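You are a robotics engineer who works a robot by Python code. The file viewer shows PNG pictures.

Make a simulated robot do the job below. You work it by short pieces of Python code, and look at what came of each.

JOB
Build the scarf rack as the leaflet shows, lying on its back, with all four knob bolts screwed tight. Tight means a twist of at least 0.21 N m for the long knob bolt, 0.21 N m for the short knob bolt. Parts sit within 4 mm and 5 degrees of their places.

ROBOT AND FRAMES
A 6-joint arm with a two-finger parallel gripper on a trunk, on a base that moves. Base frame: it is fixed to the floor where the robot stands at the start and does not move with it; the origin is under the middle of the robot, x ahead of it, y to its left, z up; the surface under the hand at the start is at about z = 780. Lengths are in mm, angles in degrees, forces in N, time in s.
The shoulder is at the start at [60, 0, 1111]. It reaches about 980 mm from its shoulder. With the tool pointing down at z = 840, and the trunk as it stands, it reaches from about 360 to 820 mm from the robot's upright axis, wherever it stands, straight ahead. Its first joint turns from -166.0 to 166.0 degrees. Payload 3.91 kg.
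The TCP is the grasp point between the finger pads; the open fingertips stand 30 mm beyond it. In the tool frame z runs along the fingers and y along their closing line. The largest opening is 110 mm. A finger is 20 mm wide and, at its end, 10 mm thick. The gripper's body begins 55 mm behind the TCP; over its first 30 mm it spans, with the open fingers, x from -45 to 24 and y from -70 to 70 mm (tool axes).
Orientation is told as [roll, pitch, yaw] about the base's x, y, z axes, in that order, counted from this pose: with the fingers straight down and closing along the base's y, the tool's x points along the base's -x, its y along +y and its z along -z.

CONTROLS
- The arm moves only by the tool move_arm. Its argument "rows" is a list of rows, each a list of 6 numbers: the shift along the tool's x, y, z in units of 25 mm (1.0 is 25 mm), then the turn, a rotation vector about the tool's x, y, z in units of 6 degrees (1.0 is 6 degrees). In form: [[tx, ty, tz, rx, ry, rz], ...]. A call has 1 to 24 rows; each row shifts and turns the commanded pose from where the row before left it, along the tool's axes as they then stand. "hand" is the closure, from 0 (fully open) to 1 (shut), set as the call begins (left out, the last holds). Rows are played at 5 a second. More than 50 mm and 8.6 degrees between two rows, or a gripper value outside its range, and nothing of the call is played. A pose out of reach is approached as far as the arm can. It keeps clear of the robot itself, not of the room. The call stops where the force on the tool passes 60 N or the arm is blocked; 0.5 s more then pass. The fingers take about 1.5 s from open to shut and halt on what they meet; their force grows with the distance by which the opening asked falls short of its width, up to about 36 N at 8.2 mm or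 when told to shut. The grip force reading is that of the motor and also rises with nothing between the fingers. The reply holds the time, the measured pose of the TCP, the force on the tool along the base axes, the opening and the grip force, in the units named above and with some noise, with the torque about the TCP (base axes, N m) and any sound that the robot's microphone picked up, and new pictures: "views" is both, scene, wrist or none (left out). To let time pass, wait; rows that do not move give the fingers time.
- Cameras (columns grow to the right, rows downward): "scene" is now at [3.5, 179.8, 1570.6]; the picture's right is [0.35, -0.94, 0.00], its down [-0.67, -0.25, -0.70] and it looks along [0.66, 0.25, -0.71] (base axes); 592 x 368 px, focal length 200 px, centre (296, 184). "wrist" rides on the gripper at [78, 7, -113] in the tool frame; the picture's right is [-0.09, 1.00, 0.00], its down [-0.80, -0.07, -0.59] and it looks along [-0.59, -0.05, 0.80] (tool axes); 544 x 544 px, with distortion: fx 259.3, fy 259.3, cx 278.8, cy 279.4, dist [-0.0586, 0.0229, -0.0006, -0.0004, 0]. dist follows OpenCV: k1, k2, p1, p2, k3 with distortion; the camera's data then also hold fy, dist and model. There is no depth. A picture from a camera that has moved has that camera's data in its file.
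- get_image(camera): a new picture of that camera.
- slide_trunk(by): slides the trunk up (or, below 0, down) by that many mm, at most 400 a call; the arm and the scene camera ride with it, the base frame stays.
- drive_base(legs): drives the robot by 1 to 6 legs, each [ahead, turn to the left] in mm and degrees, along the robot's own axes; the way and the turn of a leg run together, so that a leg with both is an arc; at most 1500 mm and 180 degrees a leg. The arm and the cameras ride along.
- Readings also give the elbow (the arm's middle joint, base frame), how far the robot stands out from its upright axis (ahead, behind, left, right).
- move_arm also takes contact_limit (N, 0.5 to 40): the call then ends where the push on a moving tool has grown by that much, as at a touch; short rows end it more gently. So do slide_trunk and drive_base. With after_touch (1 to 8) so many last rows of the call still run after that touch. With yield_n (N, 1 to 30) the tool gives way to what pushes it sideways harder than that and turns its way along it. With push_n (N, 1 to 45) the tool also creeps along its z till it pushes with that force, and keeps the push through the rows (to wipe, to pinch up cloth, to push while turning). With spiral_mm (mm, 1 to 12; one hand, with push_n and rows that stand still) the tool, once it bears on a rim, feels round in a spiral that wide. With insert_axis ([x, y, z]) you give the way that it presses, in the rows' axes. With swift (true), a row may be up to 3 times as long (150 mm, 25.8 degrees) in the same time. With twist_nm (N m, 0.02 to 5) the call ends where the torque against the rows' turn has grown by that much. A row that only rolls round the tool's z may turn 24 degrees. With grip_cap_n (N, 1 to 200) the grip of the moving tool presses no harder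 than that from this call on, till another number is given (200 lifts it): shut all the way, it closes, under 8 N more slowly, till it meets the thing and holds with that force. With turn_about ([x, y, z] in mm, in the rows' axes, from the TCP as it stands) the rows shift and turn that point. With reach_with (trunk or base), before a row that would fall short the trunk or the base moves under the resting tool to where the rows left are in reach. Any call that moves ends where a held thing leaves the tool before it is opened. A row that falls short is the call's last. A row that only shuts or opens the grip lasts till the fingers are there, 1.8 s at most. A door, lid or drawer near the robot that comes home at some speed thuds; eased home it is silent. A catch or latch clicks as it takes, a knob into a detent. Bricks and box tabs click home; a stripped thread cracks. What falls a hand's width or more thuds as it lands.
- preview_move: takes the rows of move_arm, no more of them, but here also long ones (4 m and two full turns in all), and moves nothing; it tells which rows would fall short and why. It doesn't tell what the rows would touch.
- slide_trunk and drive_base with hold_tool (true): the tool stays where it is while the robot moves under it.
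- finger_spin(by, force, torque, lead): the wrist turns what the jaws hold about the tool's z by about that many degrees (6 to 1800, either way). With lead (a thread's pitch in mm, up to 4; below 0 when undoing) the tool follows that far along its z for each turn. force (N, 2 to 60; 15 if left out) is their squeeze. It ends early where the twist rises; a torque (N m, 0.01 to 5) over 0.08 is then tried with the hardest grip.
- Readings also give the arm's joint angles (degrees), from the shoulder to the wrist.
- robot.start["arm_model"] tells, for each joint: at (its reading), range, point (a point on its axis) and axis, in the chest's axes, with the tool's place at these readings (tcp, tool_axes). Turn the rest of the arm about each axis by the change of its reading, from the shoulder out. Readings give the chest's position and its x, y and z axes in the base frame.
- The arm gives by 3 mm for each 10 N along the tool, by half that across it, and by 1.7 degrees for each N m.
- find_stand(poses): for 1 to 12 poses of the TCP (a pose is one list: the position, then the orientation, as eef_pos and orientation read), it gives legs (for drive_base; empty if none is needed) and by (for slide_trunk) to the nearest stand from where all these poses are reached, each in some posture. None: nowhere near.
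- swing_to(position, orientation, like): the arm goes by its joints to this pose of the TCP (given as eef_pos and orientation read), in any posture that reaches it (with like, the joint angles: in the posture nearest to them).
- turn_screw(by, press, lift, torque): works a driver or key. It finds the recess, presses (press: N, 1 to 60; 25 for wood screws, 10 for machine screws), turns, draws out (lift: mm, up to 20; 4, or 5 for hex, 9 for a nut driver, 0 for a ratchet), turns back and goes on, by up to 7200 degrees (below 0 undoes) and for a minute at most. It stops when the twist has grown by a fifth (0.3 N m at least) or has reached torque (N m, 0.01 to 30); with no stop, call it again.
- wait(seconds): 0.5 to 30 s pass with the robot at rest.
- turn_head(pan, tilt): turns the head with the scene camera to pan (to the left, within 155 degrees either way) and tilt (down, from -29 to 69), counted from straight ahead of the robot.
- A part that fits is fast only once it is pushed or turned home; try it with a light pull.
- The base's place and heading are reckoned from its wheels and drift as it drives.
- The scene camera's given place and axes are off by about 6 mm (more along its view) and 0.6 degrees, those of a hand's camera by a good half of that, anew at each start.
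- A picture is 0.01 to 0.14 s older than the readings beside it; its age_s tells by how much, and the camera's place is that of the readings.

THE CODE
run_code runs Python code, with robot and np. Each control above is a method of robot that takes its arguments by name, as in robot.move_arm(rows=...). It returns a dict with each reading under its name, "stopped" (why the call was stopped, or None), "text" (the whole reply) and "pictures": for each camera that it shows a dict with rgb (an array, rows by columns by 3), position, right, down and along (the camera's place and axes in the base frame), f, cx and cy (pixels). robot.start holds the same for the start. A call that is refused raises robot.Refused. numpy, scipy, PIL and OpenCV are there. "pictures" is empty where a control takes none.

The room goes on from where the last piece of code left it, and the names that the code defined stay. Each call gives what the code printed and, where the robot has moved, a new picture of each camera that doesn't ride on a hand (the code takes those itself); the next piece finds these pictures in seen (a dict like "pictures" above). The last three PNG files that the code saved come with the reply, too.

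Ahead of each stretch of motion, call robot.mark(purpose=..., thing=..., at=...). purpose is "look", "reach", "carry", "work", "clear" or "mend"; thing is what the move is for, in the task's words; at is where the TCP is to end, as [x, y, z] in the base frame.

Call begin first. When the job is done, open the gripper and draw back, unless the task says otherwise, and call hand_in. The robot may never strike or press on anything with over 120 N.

Request:
begin()

```text
The code runs in /workdir/runs/start0.
clock: 0.0
eef_pos: [489.7, -96.8, 1068.6]
orientation: [0.0, 0.1, 0.0]
contact_force: [0.6, -0.2, 0.7]
wrist_torque: [-0.02, 0.04, -0.01]
grip_width: 109.8
gripper_force: 0.0
joint angles: [12.7, 14.4, 0.0, 116.8, 0.0, 48.8, -12.7]
elbow: [190.9, -27.9, 1487.8]
trunk travel left (down, up): [-536.0, 74.0]
robot x, y, heading: [2.3, -0.8, -0.2]
stands out: [542.0, 260.0, 269.0, 263.0]
chest position: [0.1, 1.0, 1111.5]
chest axes: [[1.0, 0.0, -0.0001], [0.0, 1.0, 0.0], [0.0001, 0.0, 1.0]]
head pan, tilt: [20.5, 45.3]
at 0 s; pictures: scene
```

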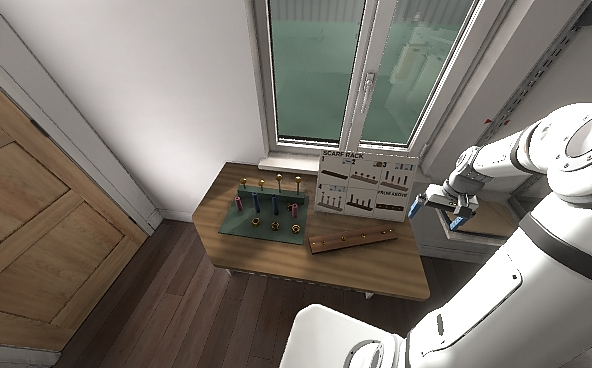

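```python
from PIL import Image
import cv2, json
print(robot.start.keys())
for k,v in robot.start.items():
    if k!='pictures': print(k, v)
s=robot.get_image(camera='scene')
print(s.keys())
p=s['pictures']['scene']
print({k:v for k,v in p.items() if k!='rgb'})
im=Image.fromarray(p['rgb'])
im.crop((180,130,450,310)).resize((1620,1080),Image.LANCZOS).save('a.png')
w=robot.get_image(camera='wrist')['pictures']['wrist']
print({k:v for k,v in w.items() if k!='rgb'})
Image.fromarray(w['rgb']).resize((1088,1088),Image.LANCZOS).save('b.png')
```

```text
dict_keys(['stopped', 'text', 'clock', 'eef_pos', 'orientation', 'contact_force', 'wrist_torque', 'grip_width', 'gripper_force', 'joint angles', 'elbow', 'trunk travel left (down, up)', 'robot x, y, heading', 'stands out', 'chest position', 'chest axes', 'head pan, tilt', 'pictures', 'arm_model'])
stopped None
text clock: 0.0
eef_pos: [489.7, -96.8, 1068.6]
orientation: [0.0, 0.1, 0.0]
contact_force: [0.6, -0.2, 0.7]
wrist_torque: [-0.02, 0.04, -0.01]
grip_width: 109.8
gripper_force: 0.0
joint angles: [12.7, 14.4, 0.0, 116.8, 0.0, 48.8, -12.7]
elbow: [190.9, -27.9, 1487.8]
trunk travel left (down, up): [-536.0, 74.0]
robot x, y, heading: [2.3, -0.8, -0.2]
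stands out: [542.0, 260.0, 269.0, 263.0]
chest position: [0.1, 1.0, 1111.5]
chest axes: [[1.0, 0.0, -0.0001], [0.0, 1.0, 0.0], [0.0001, 0.0, 1.0]]
head pan, tilt: [20.5, 45.3]
clock 0.0
eef_pos [489.7, -96.8, 1068.6]
orientation [0.0, 0.1, 0.0]
contact_force [0.6, -0.2, 0.7]
wrist_torque [-0.02, 0.04, -0.01]
grip_width 109.8
gripper_force 0.0
joint angles [12.7, 14.4, 0.0, 116.8, 0.0, 48.8, -12.7]
elbow [190.9, -27.9, 1487.8]
trunk travel left (down, up) [-536.0, 74.0]
robot x, y, heading [2.3, -0.8, -0.2]
stands out [542.0, 260.0, 269.0, 263.0]
chest position [0.1, 1.0, 1111.5]
chest axes [[1.0, 0.0, -0.0001], [0.0, 1.0, 0.0], [0.0001, 0.0, 1.0]]
head pan, tilt [20.5, 45.3]
arm_model {'at': [12.74, 14.35, 0.0, 116.82, 0.0, 48.83, -12.74], 'range': [[-164.0, 164.0], [-84.0, 118.0], [0.0, 0.0], [2.0, 147.0], [-164.0, 164.0], [-115.0, 115.0], [-172.0, 172.0]], 'point': [[59.9, 0.0, -159.8], [59.9, 0.0, 0.2], [88.9, -6.6, 116.4], [192.3, -30.0, 378.3], [303.5, -55.1, 328.8], [488.2, -96.9, 163.2], [488.2, -96.9, 93.2]], 'axis': [[0.0001, 0.0, -1.0], [0.2206, 0.9754, 0.0], [0.0, 0.0, 0.0], [0.2206, 0.9754, 0.0], [0.7343, -0.166, -0.6582], [0.2205, 0.9754, 0.0], [0.0001, 0.0, -1.0]], 'slides': [False, False, False, False, False, False, False], 'tcp': [488.2, -96.9, -41.8], 'tool_axes': [[-1.0, 0.0, -0.0001], [0.0, 1.0, 0.0], [0.0001, 0.0, -1.0]]}
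dict_keys(['stopped', 'text', 'taken', 'pictures'])
{'position': array([   3.5,  179.8, 1570.6]), 'right': array([ 0.3497, -0.9369,  0.    ]), 'down': array([-0.6659, -0.2485, -0.7034]), 'along': array([ 0.659 ,  0.246 , -0.7107]), 'f': 199.6, 'cx': 296.0, 'cy': 184.0, 'age_s': 0.038}
{'position': array([ 409.5,  -88.6, 1181.8]), 'right': array([ 8.800e-02,  9.961e-01, -5.000e-04]), 'down': array([ 0.8005, -0.0704,  0.5953]), 'along': array([ 0.5929, -0.0527, -0.8036]), 'f': 259.3, 'cx': 278.8, 'cy': 279.4, 'fy': 259.3, 'dist': array([-0.0586,  0.0229, -0.0006, -0.0004,  0.    ]), 'model': 'radial', 'age_s': 0.04}
at 0 s; pictures: a.png, b.png
```

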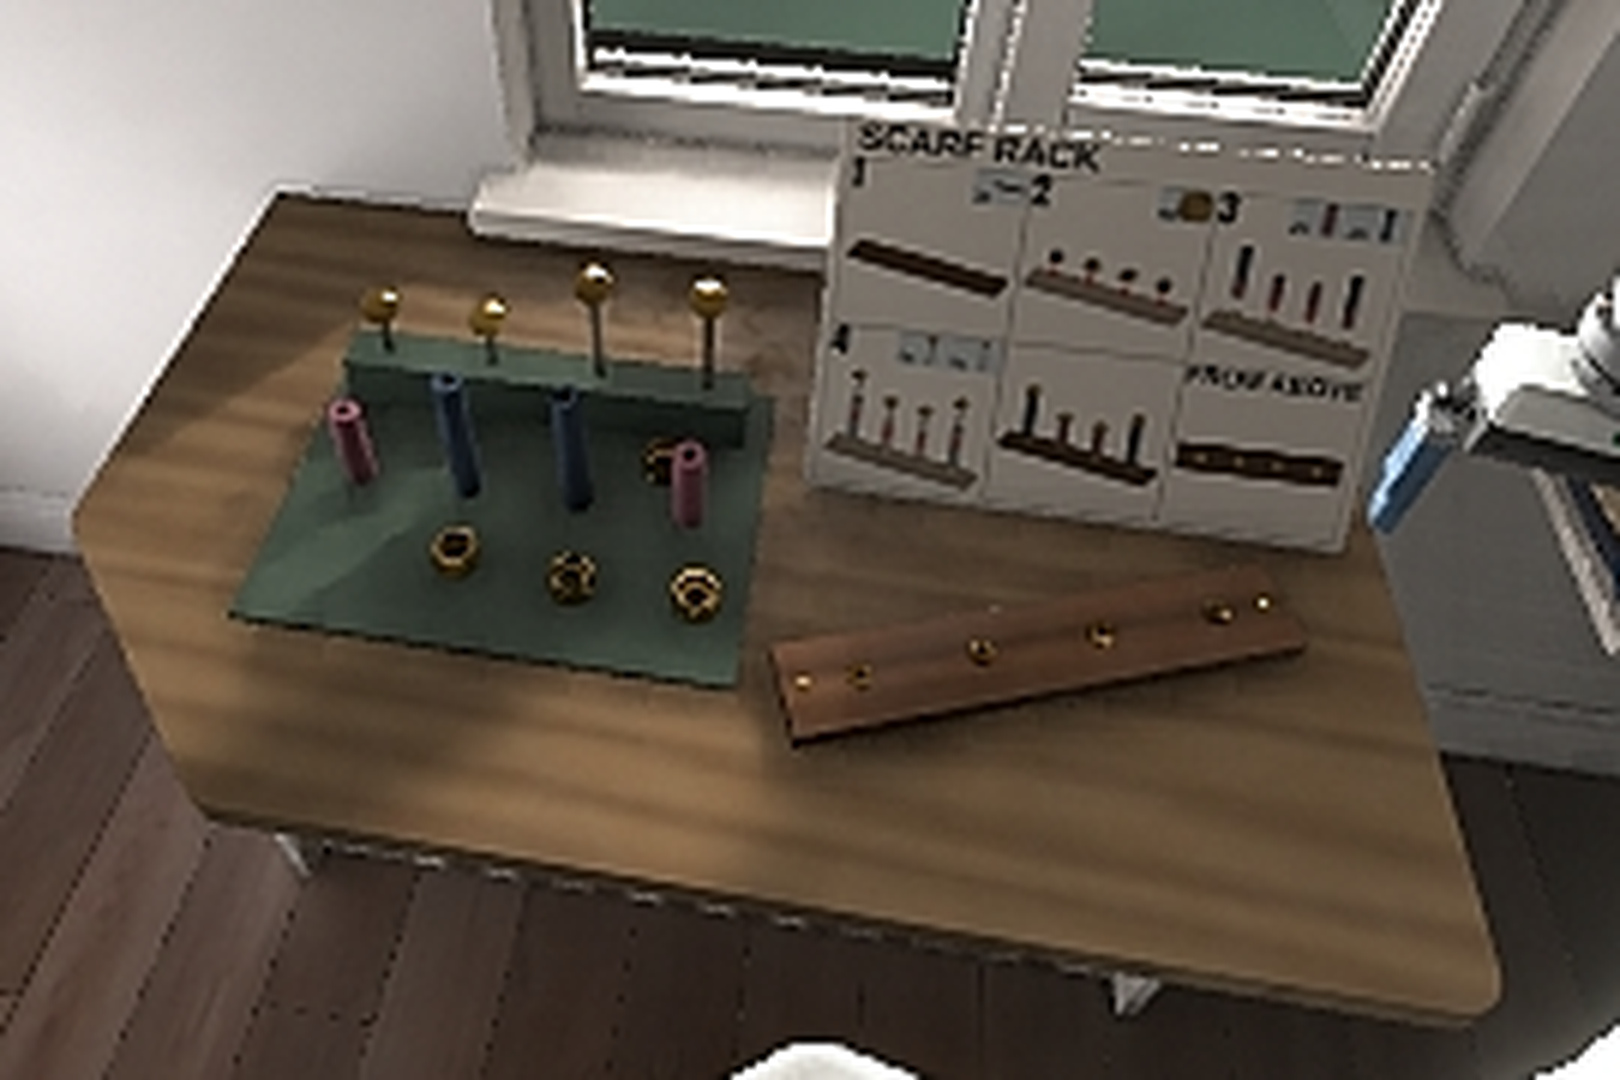

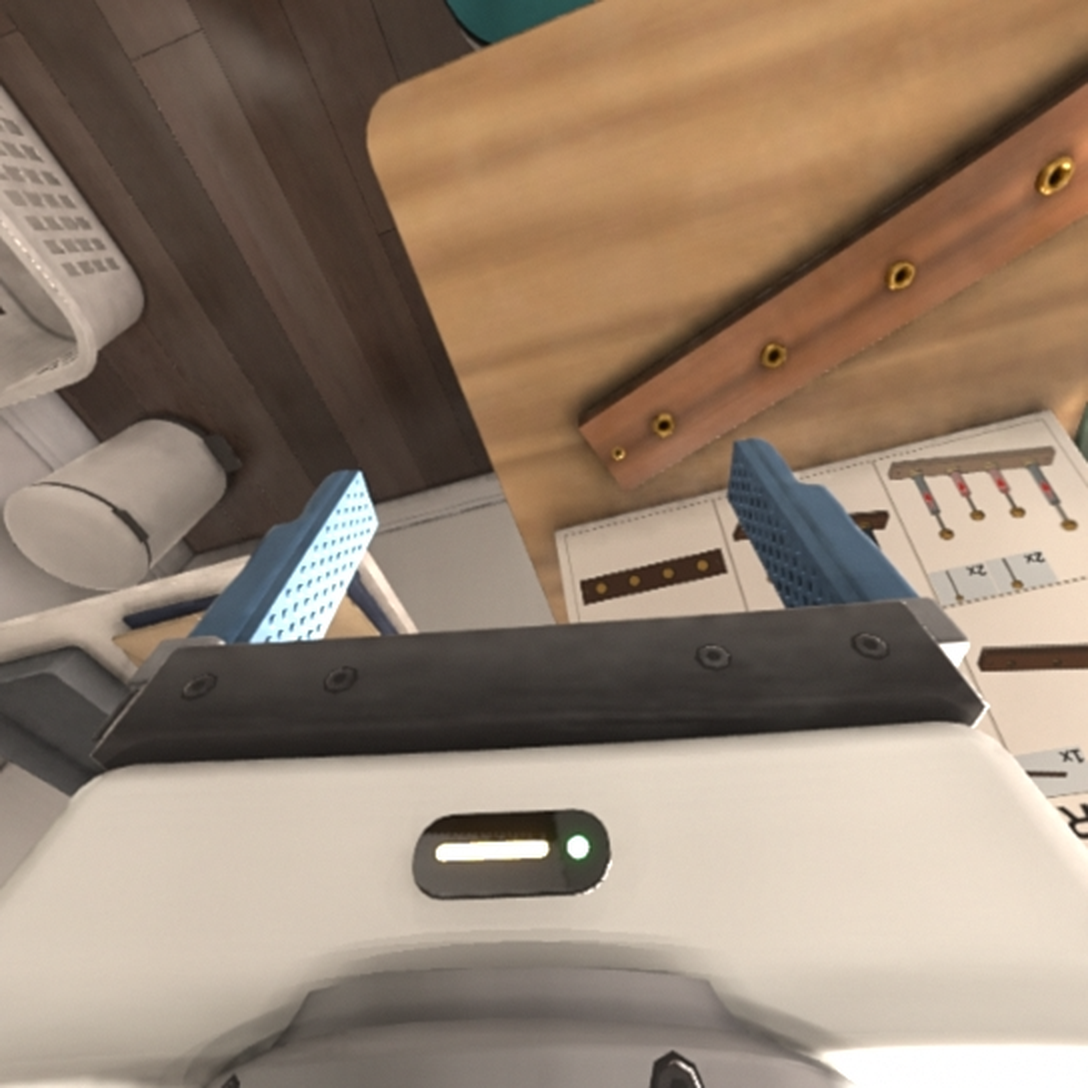

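```python
from scipy.spatial.transform import Rotation as Rot
import time
R0=np.array([[-1,0,0],[0,1,0],[0,0,-1.]])
def Rof(o): return Rot.from_euler('xyz',o,degrees=True).as_matrix()@R0
def Oof(R): return Rot.from_matrix(R@R0.T).as_euler('xyz',degrees=True)
def camR(c): return np.array([c['right'],c['down'],c['along']])
def Kof(c): return np.array([[c['f'],0,c['cx']],[0,c.get('fy',c['f']),c['cy']],[0,0,1.]])
def ray(c,u,v):
    if 'dist' in c:
        x,y=cv2.undistortPointsIter(np.array([[[u,v]]],float),Kof(c),np.array(c['dist']),None,None,(3,50,1e-9))[0,0]
    else: x,y=(u-c['cx'])/c['f'],(v-c['cy'])/c['f']
    d=camR(c).T@np.array([x,y,1.]); return d/np.linalg.norm(d)
def onz(c,u,v,z):
    d=ray(c,u,v); p=np.array(c['position']); return p+d*(z-p[2])/d[2]
def proj(c,P):
    P=np.atleast_2d(np.array(P,float)); q=(P-c['position'])@camR(c).T
    x=q[:,0]/q[:,2]; y=q[:,1]/q[:,2]
    if 'dist' in c:
        k1,k2,p1,p2,k3=c['dist']; r2=x*x+y*y; g=1+k1*r2+k2*r2*r2+k3*r2**3
        x,y=x*g+2*p1*x*y+p2*(r2+2*x*x), y*g+p1*(r2+2*y*y)+2*p2*x*y
    return np.stack([c['cx']+c['f']*x,c['cy']+c.get('fy',c['f'])*y],1)
def tri(obs):
    A=np.zeros((3,3));b=np.zeros(3)
    for c,u,v in obs:
        d=ray(c,u,v);M=np.eye(3)-np.outer(d,d);A+=M;b+=M@c['position']
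    P=np.linalg.solve(A,b)
    return P,[np.round(proj(c,P)[0]-[u,v],1) for c,u,v in obs]
def grab(cam,n=4):
    ps=[robot.get_image(camera=cam)['pictures'][cam] for i in range(n)]
    c=dict(ps[-1]); c['rgb']=np.clip(np.mean([q['rgb'].astype(float) for q in ps],0)+.5,0,255).astype(np.uint8)
    for k in ('position','right','down','along'): c[k]=np.mean([q[k] for q in ps],0)
    return c
def crop(c,box,s,name,rot=False):
    im=Image.fromarray(c['rgb']).crop(box); im=im.resize((im.width*s,im.height*s),Image.BICUBIC)
    if rot: im=im.rotate(180)
    im.save(name)
np.set_printoptions(precision=2,suppress=True,linewidth=150)
S0=grab('scene',12); W0=grab('wrist',8)
def sp(x,y): return (180+x/6-.5,130+y/6-.5)
for n,(x,y,z) in dict(b1=(862,675,798),b2=(982,650,798),b3=(1101,635,798),b4=(1220,612,798),r1=(455,548,790),r2=(572,575,790),r3=(696,590,790),r4=(662,460,790),
  p1=(362,478,783),s1=(468,490,783),s2=(578,503,783),p2=(688,520,783),lf1=(808,487,780),lf2=(1342,552,780),m1=(230,615,780),m2=(738,686,780),t1=(200,812,780),t2=(1490,1020,780),t3=(280,195,780),h1=(350,400,783),h2=(745,450,783)).items():
    print(n,onz(S0,*sp(x,y),z))
for (x,y) in [(664,424),(773,355),(901,275),(1056,176),(618,454)]:
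    print(onz(W0,x/2-.5,y/2-.5,798))
for a,b in [((664,424),(1220,612)),((773,355),(1101,635)),((901,275),(982,650)),((1056,176),(862,675))]:
    print(tri([(W0,a[0]/2-.5,a[1]/2-.5),(S0,*sp(*b))]))
crop(S0,(310,145,425,228),12,'a.png')
crop(W0,(270,195,544,430),5,'b.png',True)
crop(S0,(210,165,315,250),12,'c.png')
```

```text
b1 [436.7  218.87 798.  ]
b2 [485.76 143.4  798.  ]
b3 [527.86  65.07 798.  ]
b4 [577.75 -14.41 798.  ]
r1 [435.24 542.96 790.  ]
r2 [444.7  447.69 790.  ]
r3 [465.35 354.63 790.  ]
r4 [571.76 424.57 790.  ]
p1 [473.11 651.05 783.  ]
s1 [492.71 563.52 783.  ]
s2 [512.21 474.05 783.  ]
p2 [527.71 384.87 783.  ]
lf1 [594.84 305.1  780.  ]
lf2 [ 680.41 -105.09  780.  ]
m1 [328.7  676.83 780.  ]
m2 [407.38 300.76 780.  ]
t1 [196.96 605.24 780.  ]
t2 [ 360.45 -185.61  780.  ]
t3 [765.23 930.45 780.  ]
h1 [543.32 706.43 783.  ]
h2 [611.13 365.39 783.  ]
[569.35 -20.84 798.  ]
[523.03  56.65 798.  ]
[476.51 135.63 798.  ]
[429.94 213.6  798.  ]
[591.66 -57.01 798.  ]
(array([574.85, -17.31, 795.21]), [array([1.9, 2.5]), array([0.5, 1.1])])
(array([528.58,  62.12, 790.9 ]), [array([1.5, 2.2]), array([0.3, 0.9])])
(array([481.14, 140.62, 796.67]), [array([2.2, 3.4]), array([0.4, 1.3])])
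(array([432.86, 216.82, 798.08]), [array([1.6, 2.7]), array([0.2, 0.9])])
at 0 s; pictures: a.png, b.png, c.png
```

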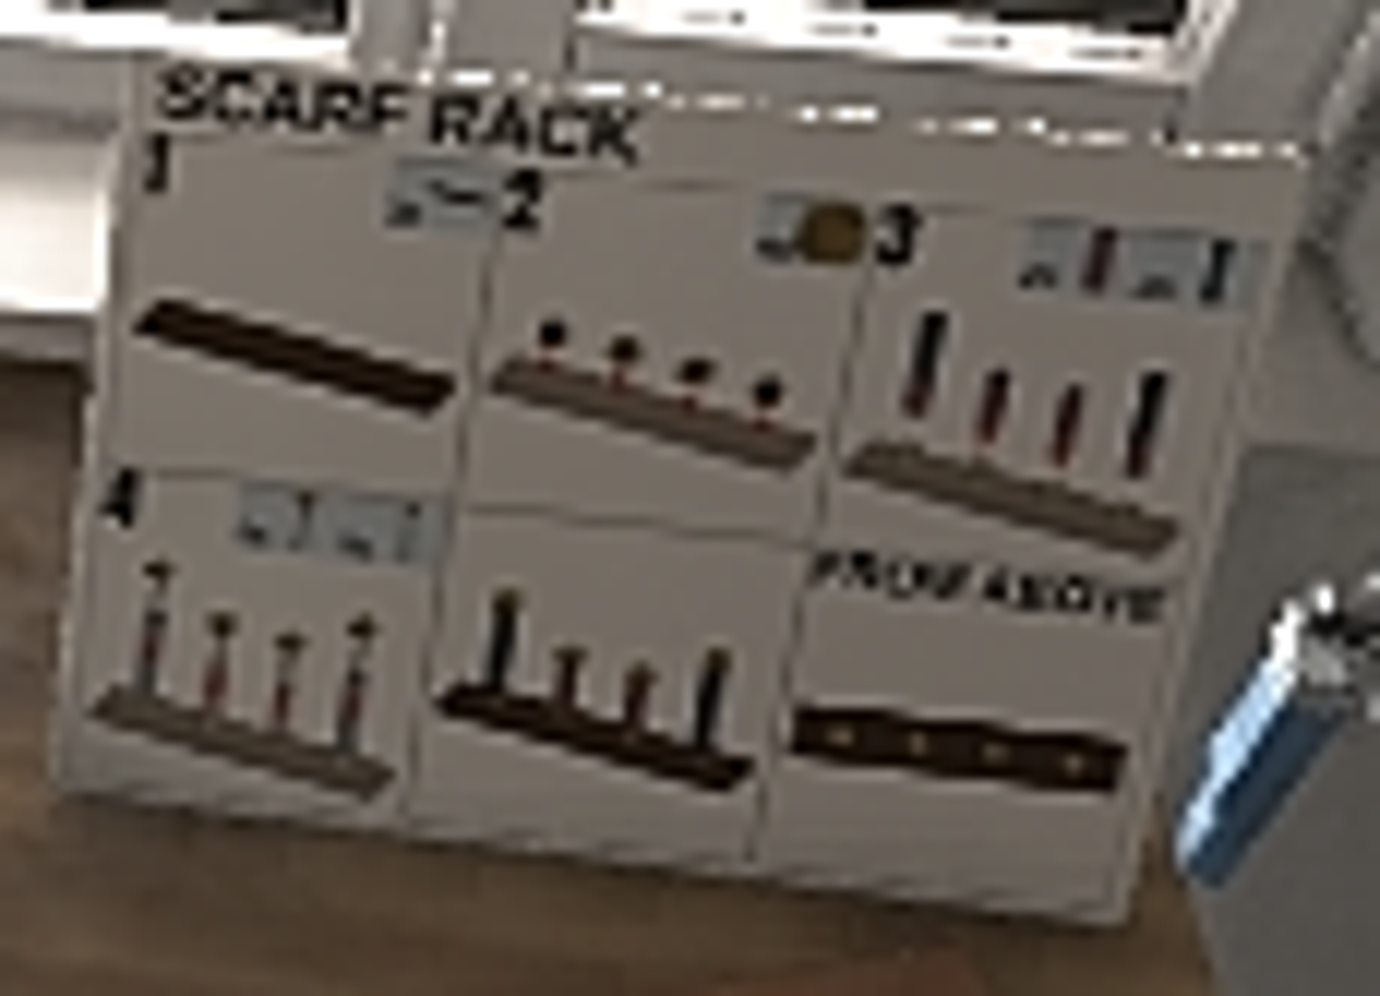

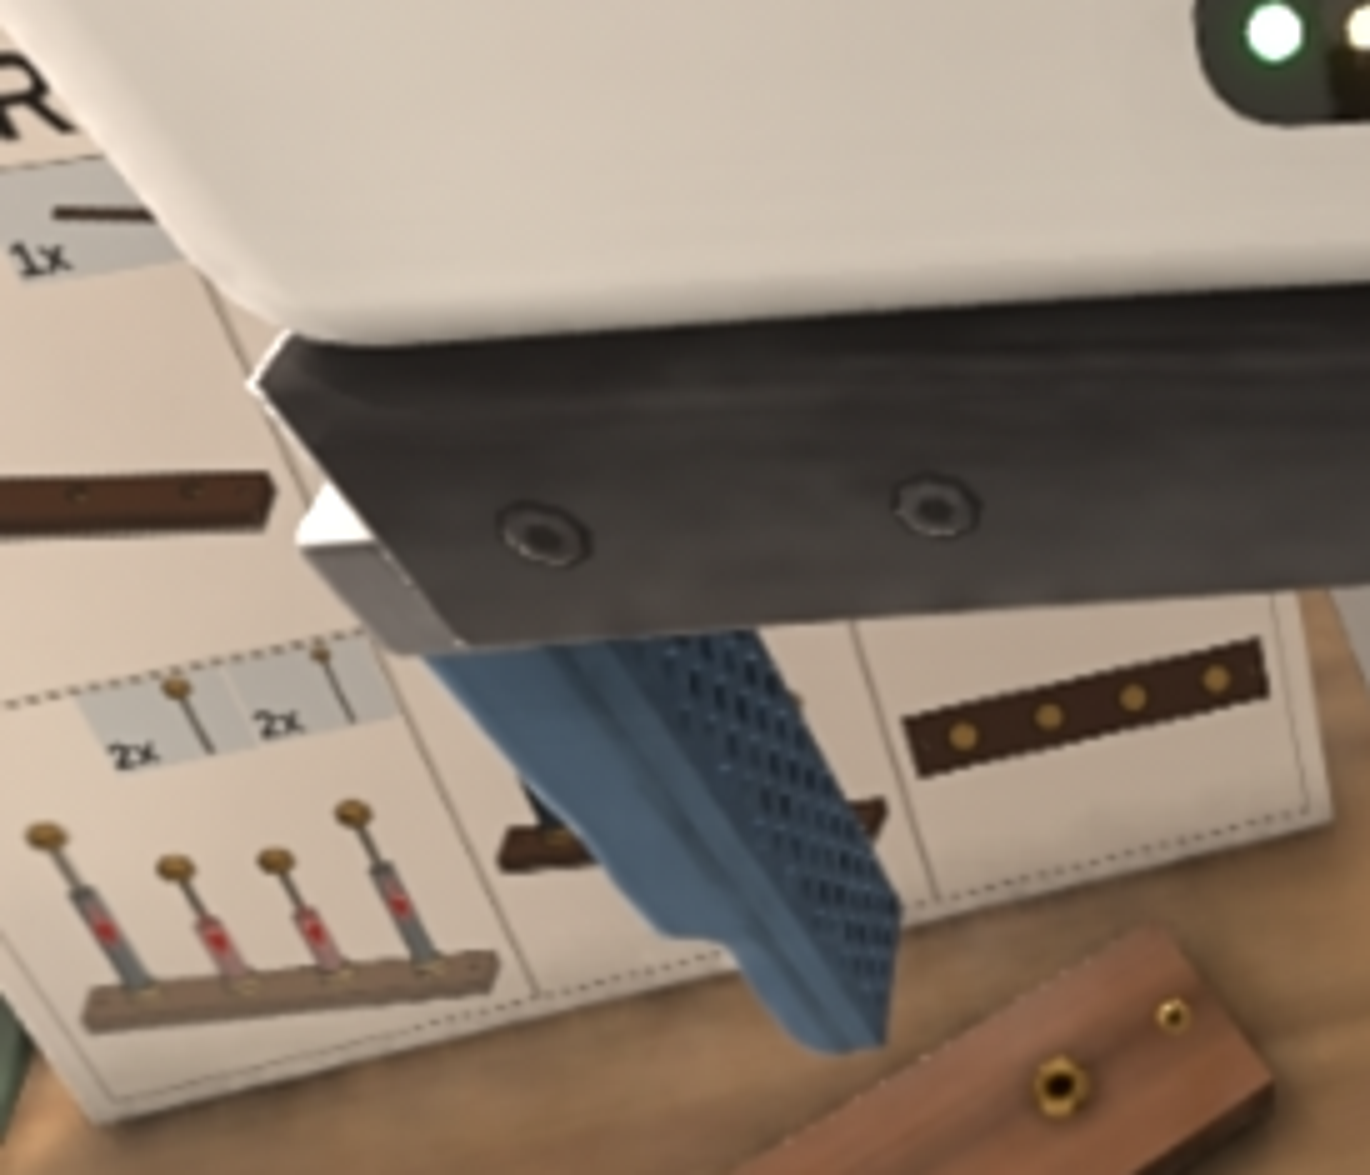

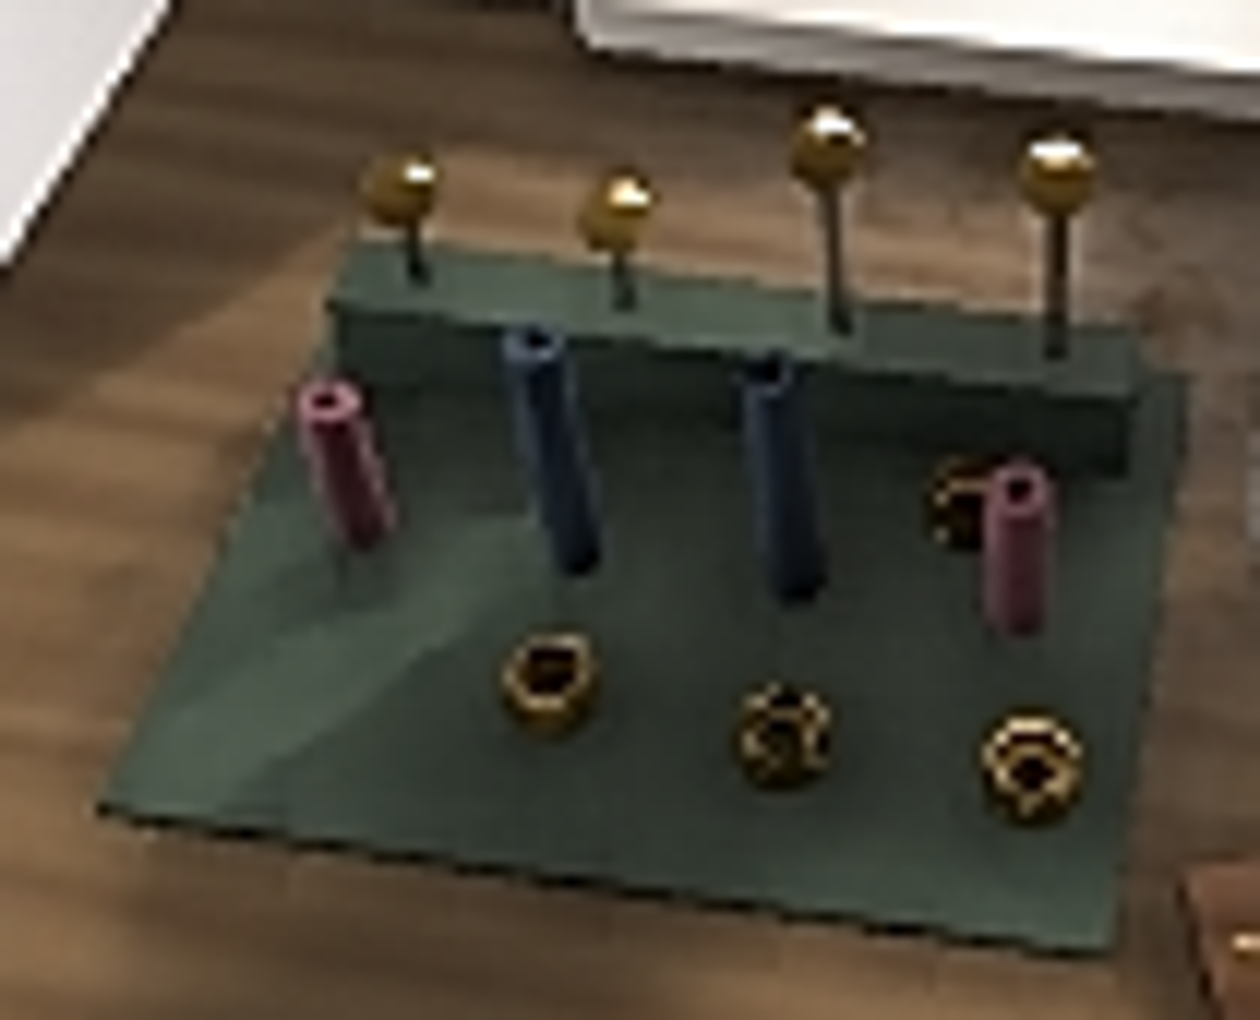

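```python
for n,(u,v,z) in dict(legL=(230,276,0),legR=(367,299,0),door=(160,222,0),door2=(60,350,0),wall=(195,222,0),plate=(310,305,951),plate2=(282,362,951)).items(): print(n,onz(S0,u,v,z))
print('base',onz(W0,480/2,45/2,300),onz(W0,450/2,10/2,300),onz(W0,590/2,3/2,300))
poses=[[565,680,870,0,0,30],[565,680,980,0,0,30],[575,-17,830,0,0,0],[575,-17,1060,0,0,0],[433,217,830,0,0,0],[433,217,1060,0,0,0],[465,355,815,0,0,0],[618,412,1040,0,0,0]]
r=robot.find_stand(poses=poses); print(r['text'] if isinstance(r,dict) and 'text' in r else r)
crop(S0,(0,100,450,368),3,'a.png')
```

```text
legL [362.33 849.46   0.  ]
legR [ 566.08 -144.52    0.  ]
door [ 550.12 1736.35    0.  ]
door2 [-370.19 1570.27    0.  ]
wall [ 664.15 1430.85    0.  ]
plate [155.99 195.95 951.  ]
plate2 [ 22.32 221.53 951.  ]
base [ 258.51 -172.45  300.  ] [ 225.39 -203.23  300.  ] [234.45 -34.07 300.  ]
legs: [[0.0, 71.6], [237.2, 0.0], [0.0, -71.6]]
by: 0.0
at 0 s; pictures: scene, a.png
```

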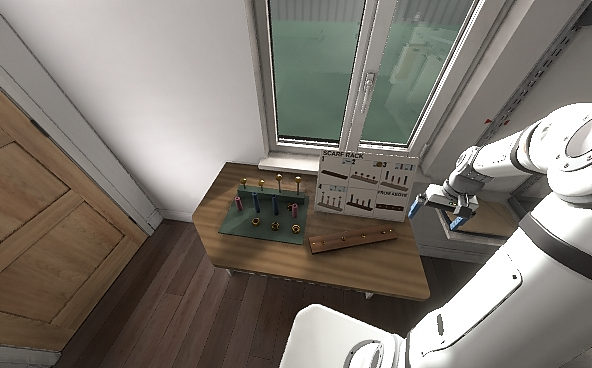

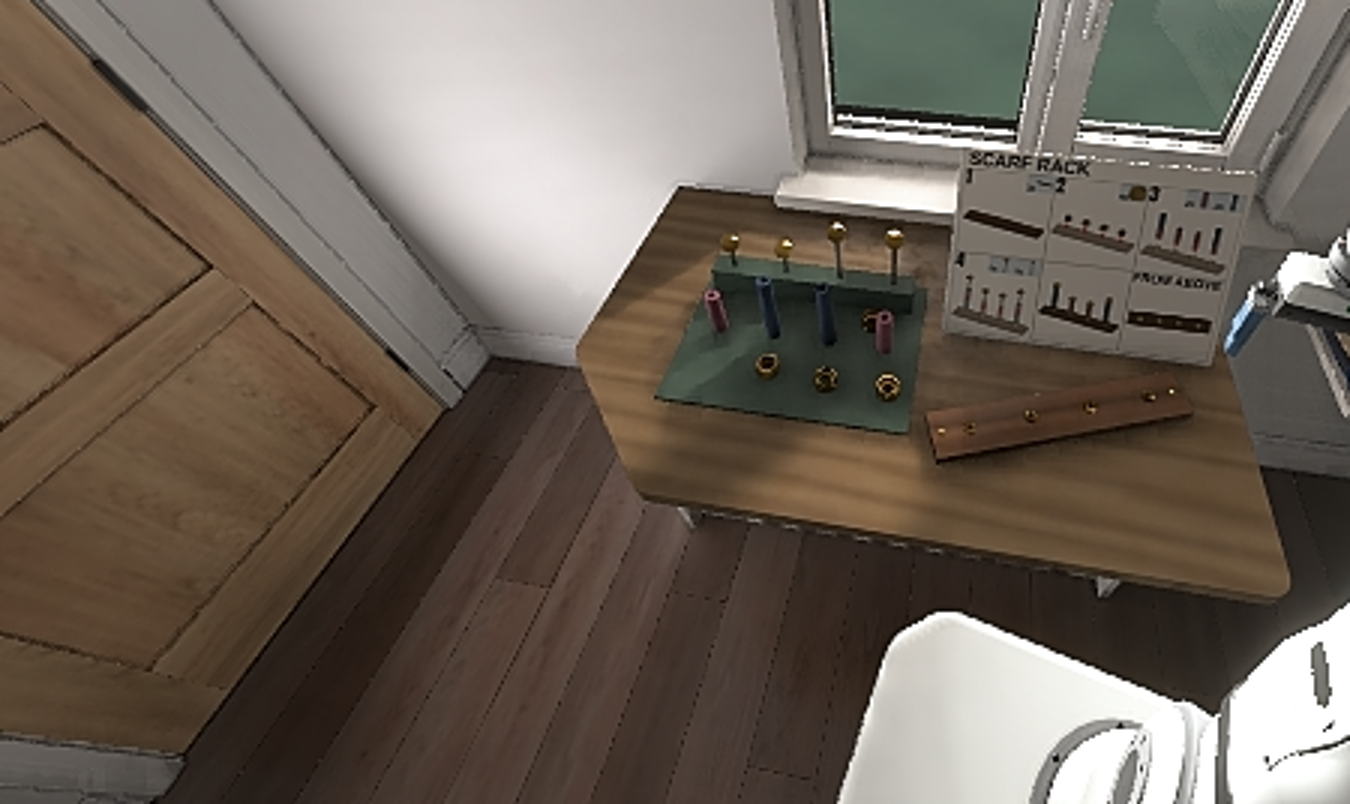

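```python
robot.mark(purpose='reach',thing='stand for the scarf rack parts',at=[479,256,1068])
r=robot.drive_base(legs=[[0,95],[250,0],[0,-83]])
print(r['text'])
S1=grab('scene',12); W1=grab('wrist',8)
crop(W1,(0,0,544,544),2,'b.png',True)
crop(S1,(200,110,480,310),5,'a.png')
```

```text
clock: 10.3
eef_pos: [478.6, 272.9, 1069.0]
orientation: [-0.1, 0.1, 12.0]
contact_force: [1.1, 0.0, -0.9]
wrist_torque: [-0.02, 0.05, 0.0]
grip_width: 109.8
gripper_force: 0.1
joint angles: [12.7, 14.4, 0.0, 116.7, -0.1, 49.0, -12.7]
elbow: [175.2, 278.8, 1488.6]
trunk travel left (down, up): [-536.0, 74.0]
robot x, y, heading: [-18.8, 268.1, 11.9]
stands out: [543.0, 260.0, 269.0, 263.0]
chest position: [-21.1, 266.6, 1111.1]
chest axes: [[0.9786, 0.2059, -0.0006], [-0.2059, 0.9786, -0.0001], [0.0005, 0.0002, 1.0]]
head pan, tilt: [20.5, 45.3]
at 10 s; pictures: scene, b.png, a.png
```

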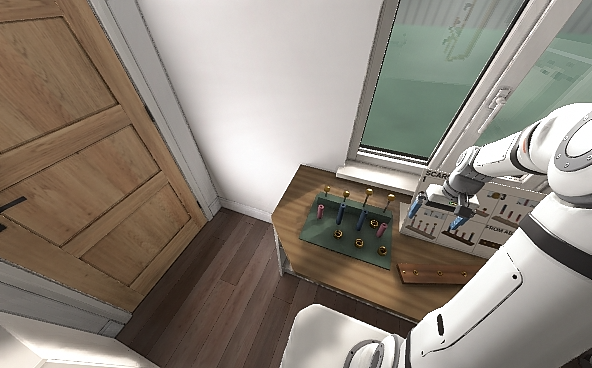

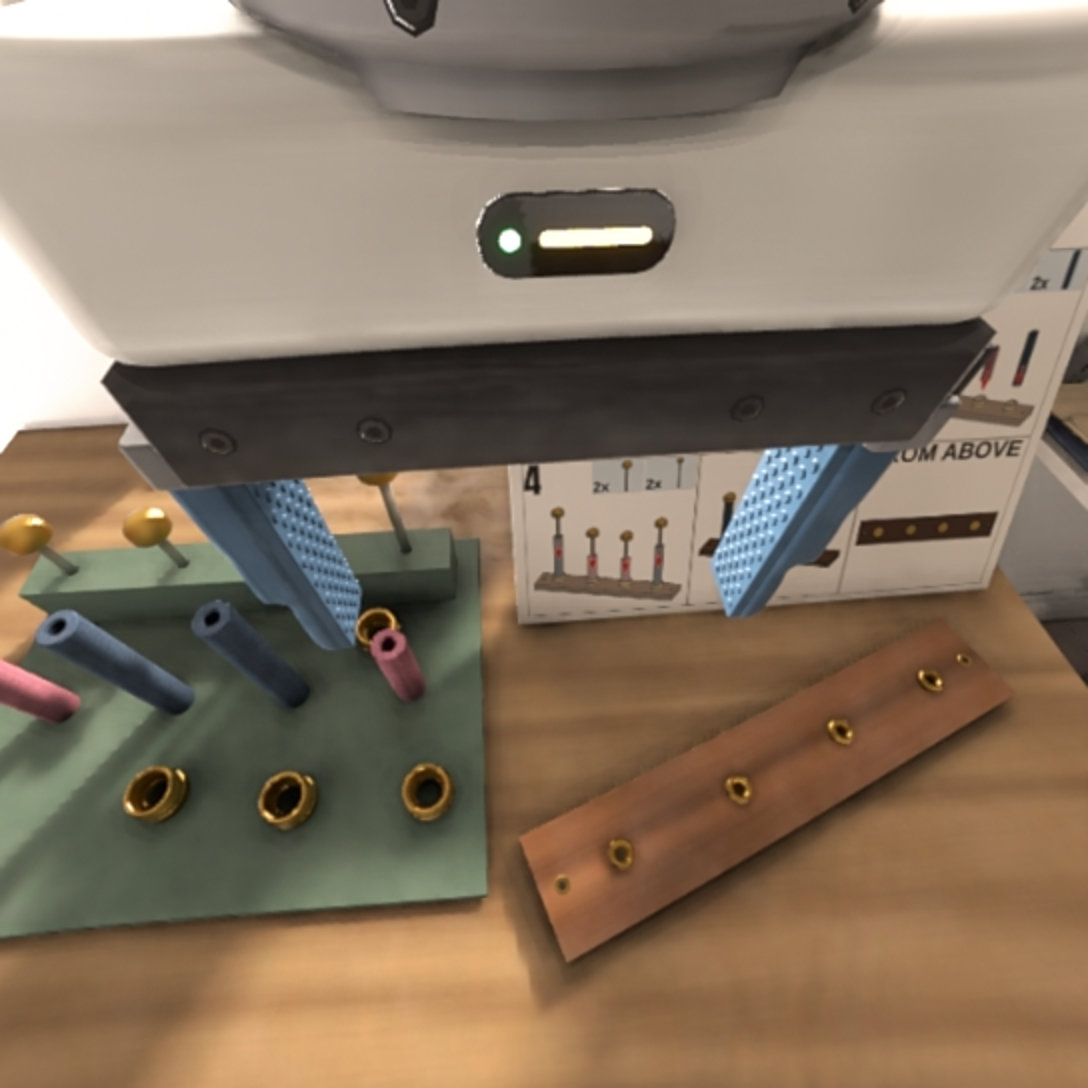

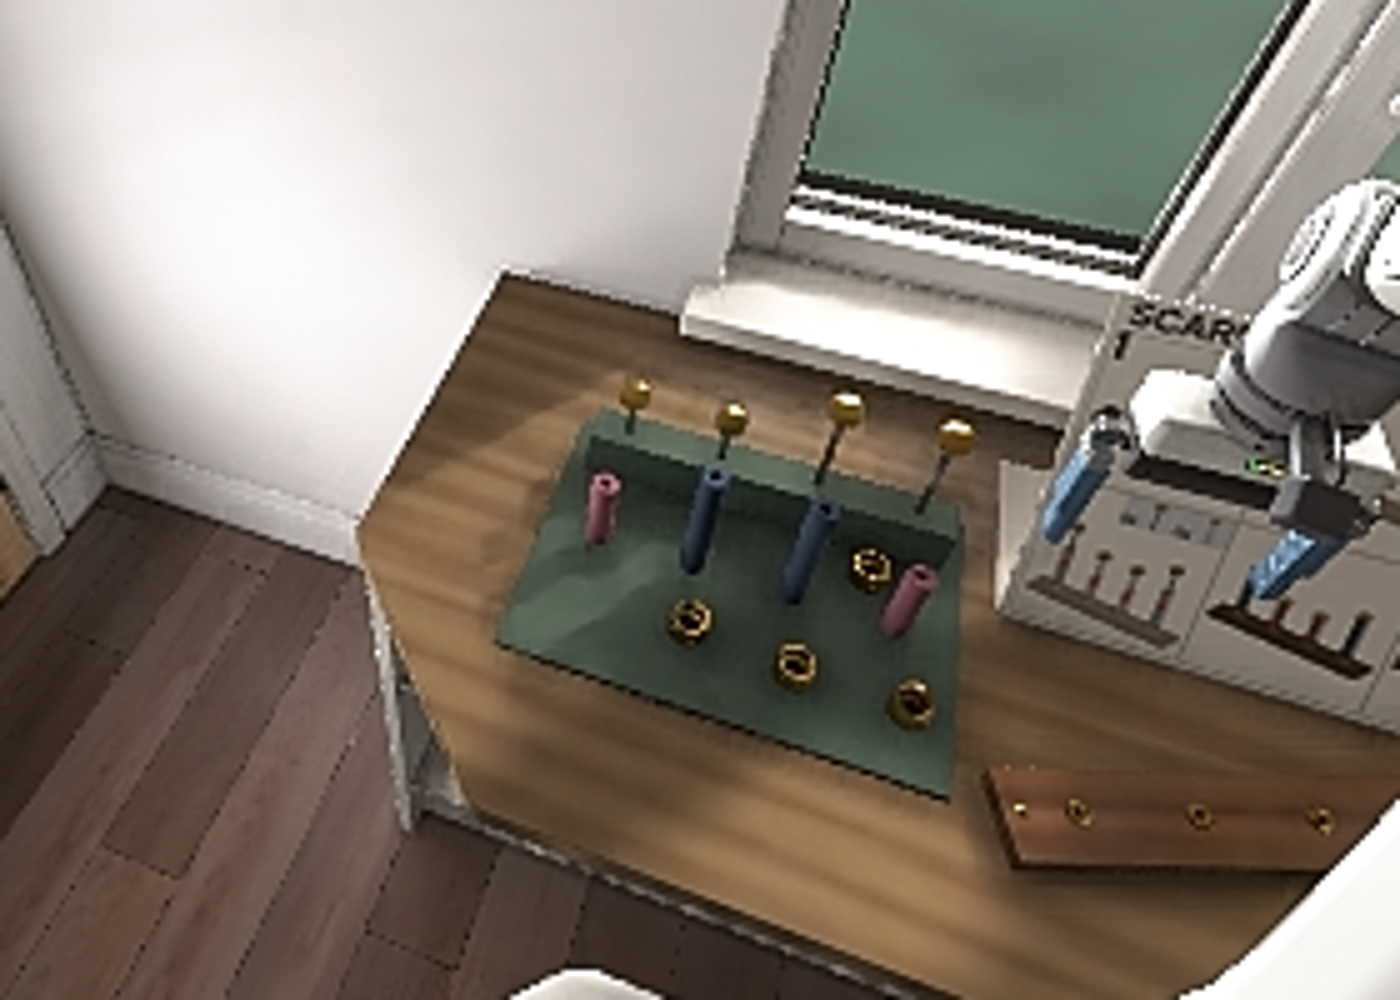

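```python
crop(W1,(295,110,495,260),7,'a.png',True)
crop(W1,(30,55,290,240),6,'b.png',True)
```

```text
at 10 s; pictures: a.png, b.png
```

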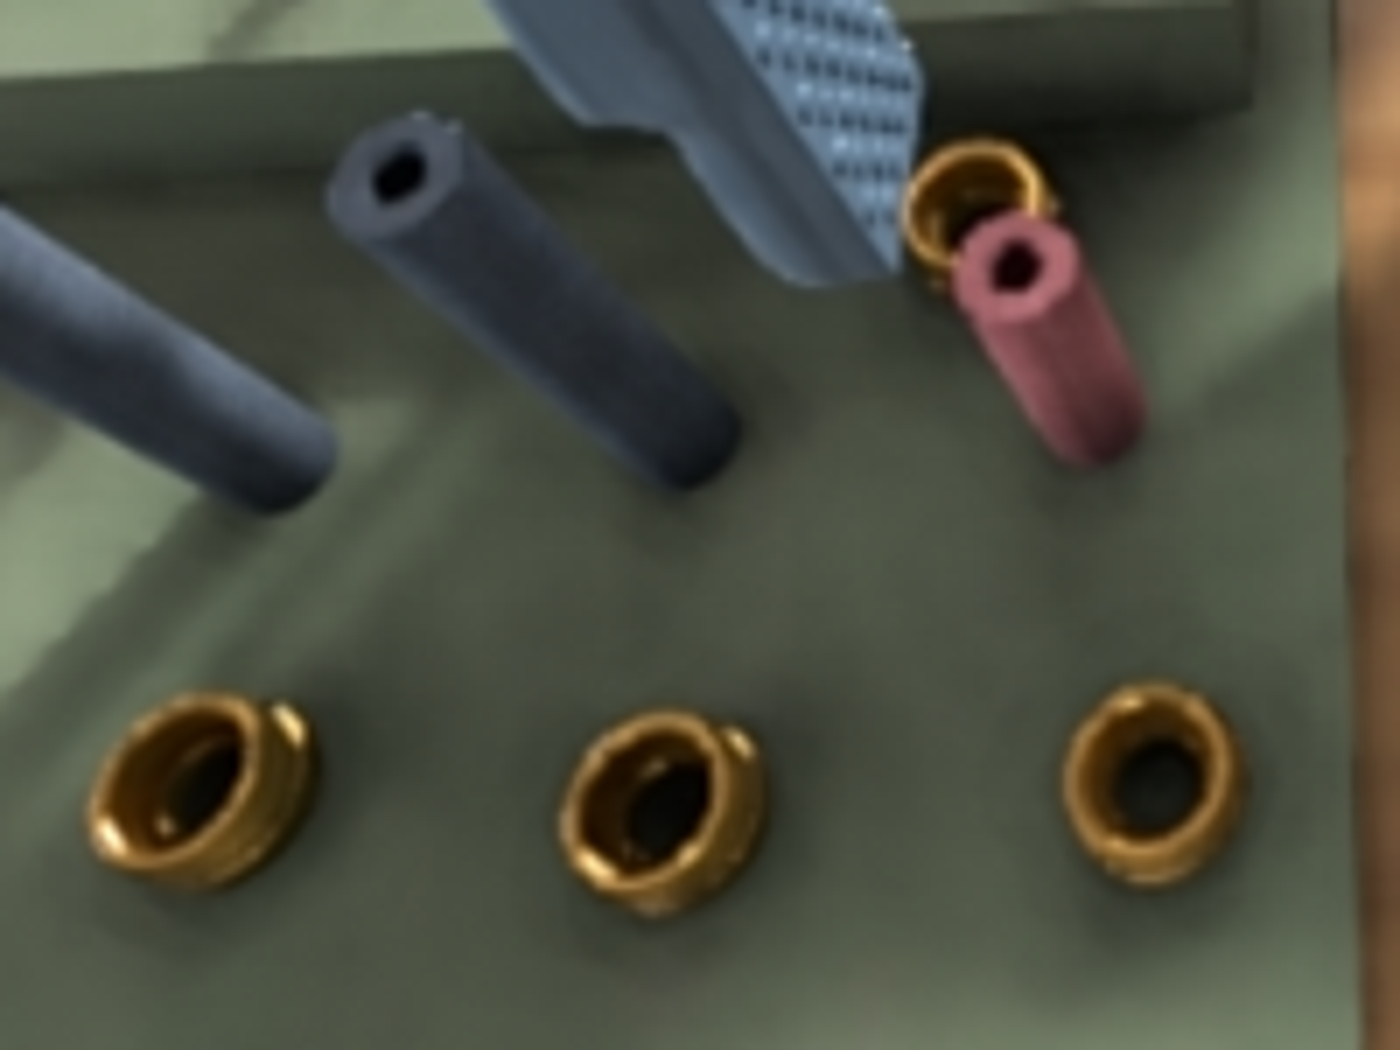

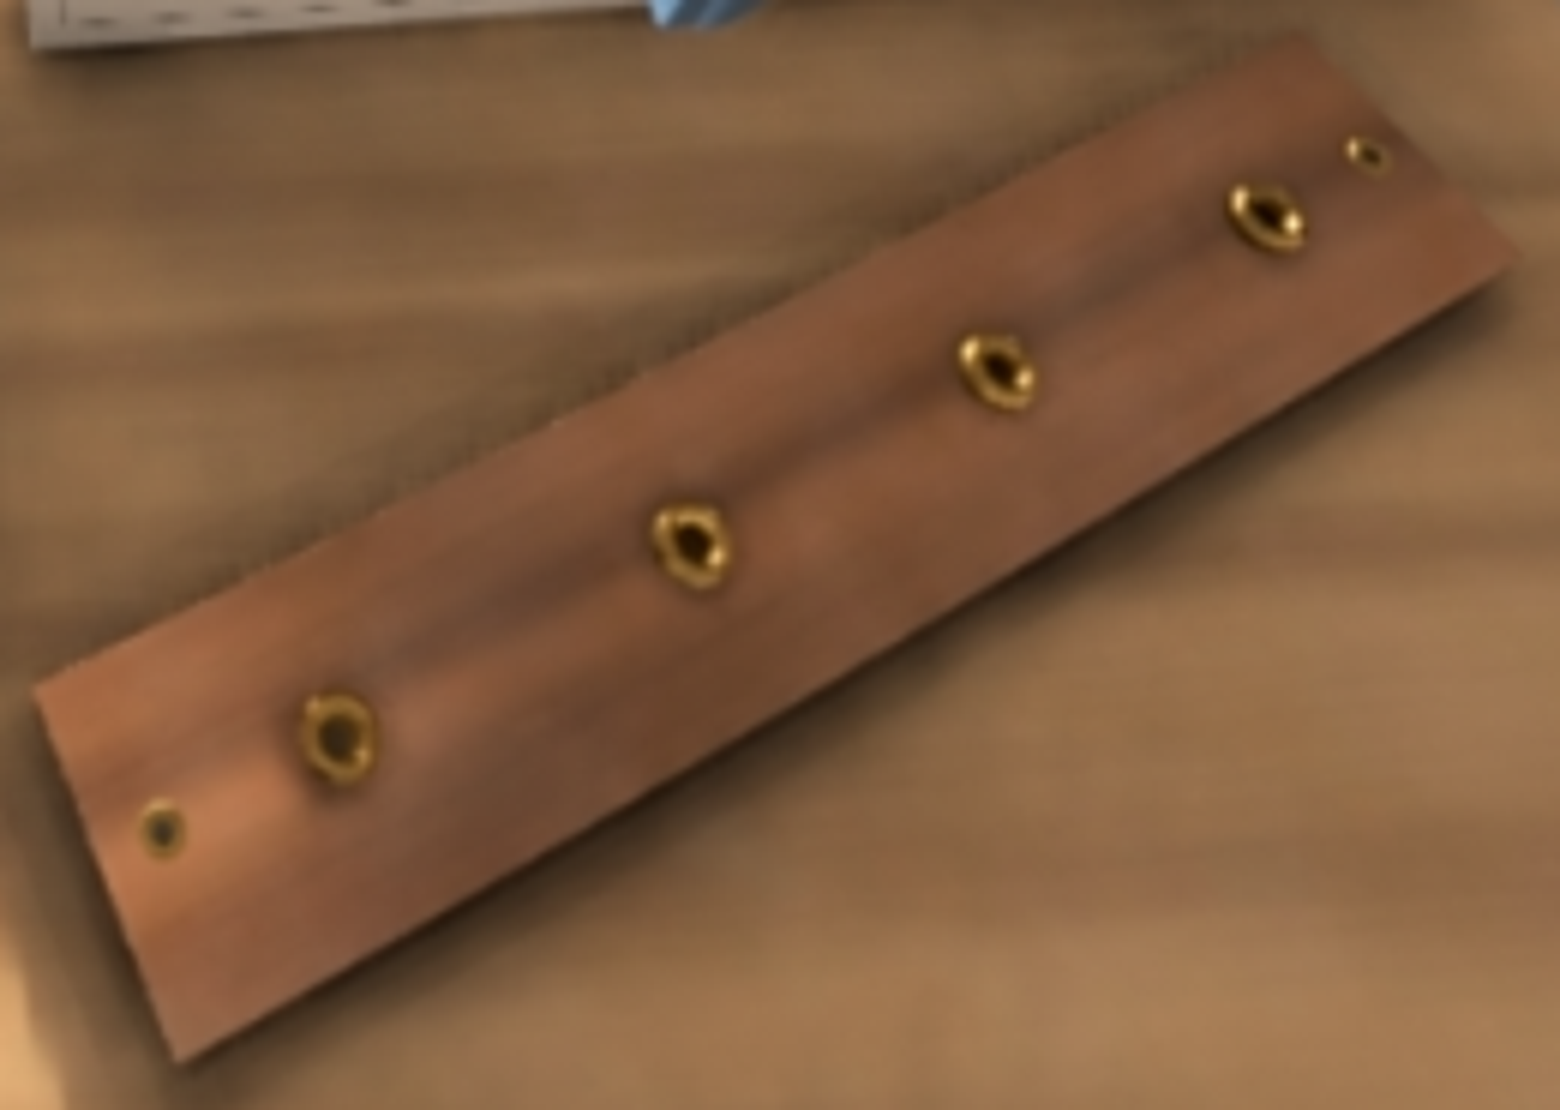

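```python
def w1(x,y): return (543.5-x/2, 543.5-y/2)   # from rotated 2x picture
def s1(x,y): return (200+x/5-.5,110+y/5-.5)
F=dict(b1=((621,853),(1078,811)),b2=((738,789),(1199,815)),b3=((839,731),(1322,820)),r1=((152,793),(690,618)),r2=((285,798),(796,663)),r3=((426,790),(913,700)),r4=((376,627),(872,566)),
 s1=((60,628),(715,477)),s2=((213,618),(825,510)),p2=((388,645),(921,574)),k1=((26,535),(637,394)),k2=((147,527),(732,419)),m2=((487,897),(950,800)),lf=((520,624),(998,612)),bc=((568,962),(1015,866)))
for n,(a,b) in F.items(): print(n,*tri([(W1,*w1(*a)),(S1,*s1(*b))]))
print(tri([(S0,321,150),(S1,424,168.6)]))
CAMP=np.array([78,7,-113.])
st=robot.get_image(camera='wrist'); print(st['text'], st['taken'])
Rt=Rof(r['orientation']); pt=np.array(r['eef_pos'])
Rc_t=camR(W1)@Rt; pc_t=Rt.T@(W1['position']-pt); print(Rc_t,pc_t)
Rt0=Rof(robot.start['orientation']); print(camR(W0)@Rt0, Rt0.T@(W0['position']-np.array(robot.start['eef_pos'])))
def vcam(p,o):
    R=Rof(o); c=dict(W1); M=Rc_t@R.T; c['right'],c['down'],c['along']=M; c['position']=np.array(p)+R@pc_t; return c
L=[[595,305,780],[680,-105,780],[665,320,1055],[750,-90,1055]]
for p,o in [([480,260,1020],[0,-35,-15]),([480,280,1000],[0,-40,-10]),([490,270,1040],[0,-35,-15])]:
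    c=vcam(p,o); print(c['position'],proj(c,L).tolist(),proj(c,[[433,217,798],[575,-17,798],[465,355,798]]).tolist())
```

```text
b1 [432.58 215.12 804.1 ] [array([5.2, 2.1]), array([1.8, 1.2])]
b2 [475.6  140.27 810.57] [array([5.1, 0.6]), array([2.1, 0.8])]
b3 [517.86  66.78 816.08] [array([ 3.9, -0.6]), array([1.7, 0.2])]
r1 [429.6  533.28 794.67] [array([2.2, 3.7]), array([0.3, 1.4])]
r2 [438.85 439.53 794.57] [array([2.5, 3.3]), array([0.5, 1.3])]
r3 [456.3  345.38 798.  ] [array([3.6, 3.5]), array([1. , 1.5])]
r4 [574.44 415.45 787.98] [array([1.5, 2.6]), array([0.3, 1.1])]
s1 [497.07 559.92 905.5 ] [array([1.1, 3. ]), array([-0. ,  0.9])]
s2 [515.3  470.02 904.23] [array([0.9, 2.4]), array([0. , 0.7])]
p2 [534.54 379.59 853.74] [array([2.4, 3.7]), array([0.5, 1.4])]
k1 [574.81 668.22 876.36] [array([0.8, 2.8]), array([-0.1,  0.9])]
k2 [593.51 579.27 875.98] [array([0.8, 2.8]), array([-0.1,  0.9])]
m2 [400.59 295.54 782.13] [array([4.2, 3. ]), array([1.4, 1.4])]
lf [602.23 300.33 768.31] [array([2.8, 2.9]), array([0.9, 1.5])]
bc [374.1  242.91 789.19] [array([5.4, 2.9]), array([1.8, 1.4])]
(array([ 737.7 ,  333.61, 1040.42]), [array([ 0. , -0.3]), array([-0.1,  0.3])])
taken 
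[[-0.09  1.    0.  ]
 [-0.8  -0.07 -0.59]
 [-0.59 -0.05  0.8 ]] [  79.84    7.02 -112.17]
[[-0.09  1.    0.  ]
 [-0.8  -0.07 -0.6 ]
 [-0.59 -0.05  0.8 ]] [  80.4     8.2  -113.06]
[ 356.5   300.36 1066.09] [[335.4583063845306, 110.40288520190725], [131.61391032083412, 220.01171410146208], [389.39276900716266, 348.8351317702457], [149.95246549972927, 365.80219042164947]] [[184.756657317922, -27.721039319818317], [116.63168936834836, 182.90322108210364], [390.3954409154783, -71.62381366631371]]
[ 349.98  310.05 1034.61] [[312.9652711106151, 111.70109091681906], [95.12778816322182, 208.5577917286107], [354.9863157071922, 355.80165272285376], [119.59012308588669, 361.65134281585307]] [[141.94277131255205, -49.828303236258364], [75.26118232258159, 172.56956952480584], [372.96095766150273, -63.4733598383815]]
[ 366.5   310.36 1086.09] [[323.8730335284053, 94.19254427775954], [125.079163865548, 209.9227931249283], [376.9177245394927, 330.15575979626976], [142.67682272163134, 354.83907829329655]] [[164.7286589906149, -58.4839846680307], [108.03394038888908, 169.66354325374607], [370.46126892676534, -106.4599307202621]]
at 10 s; pictures: none, as the robot has not moved
```

```python
for i in range(6):
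    q=robot.get_image(camera='wrist')['pictures']['wrist']
    print(np.array(q['position']).tolist(),np.array(q['right']).tolist(),np.array(q['along']).tolist())
print(r['eef_pos'],r['orientation'])
print(robot.preview_move(rows=[[0,0,1,0,0,0]]))
```

```text
[399.2, 263.4, 1181.3] [-0.1203, 0.9927, -0.0023] [0.5888, 0.0695, -0.8053]
[399.2, 263.4, 1181.3] [-0.1203, 0.9927, -0.0023] [0.5888, 0.0695, -0.8053]
[399.2, 263.4, 1181.3] [-0.1203, 0.9927, -0.0023] [0.5888, 0.0695, -0.8053]
[399.2, 263.4, 1181.3] [-0.1203, 0.9927, -0.0023] [0.5888, 0.0695, -0.8053]
[399.2, 263.4, 1181.3] [-0.1203, 0.9927, -0.0023] [0.5888, 0.0695, -0.8053]
[399.2, 263.4, 1181.3] [-0.1203, 0.9927, -0.0023] [0.5888, 0.0695, -0.8053]
[478.6, 272.9, 1069.0] [-0.1, 0.1, 12.0]
{'stopped': None, 'text': 'every row is in reach', 'every row is in reach': '', 'pictures': {}}
at 10 s; pictures: scene
```

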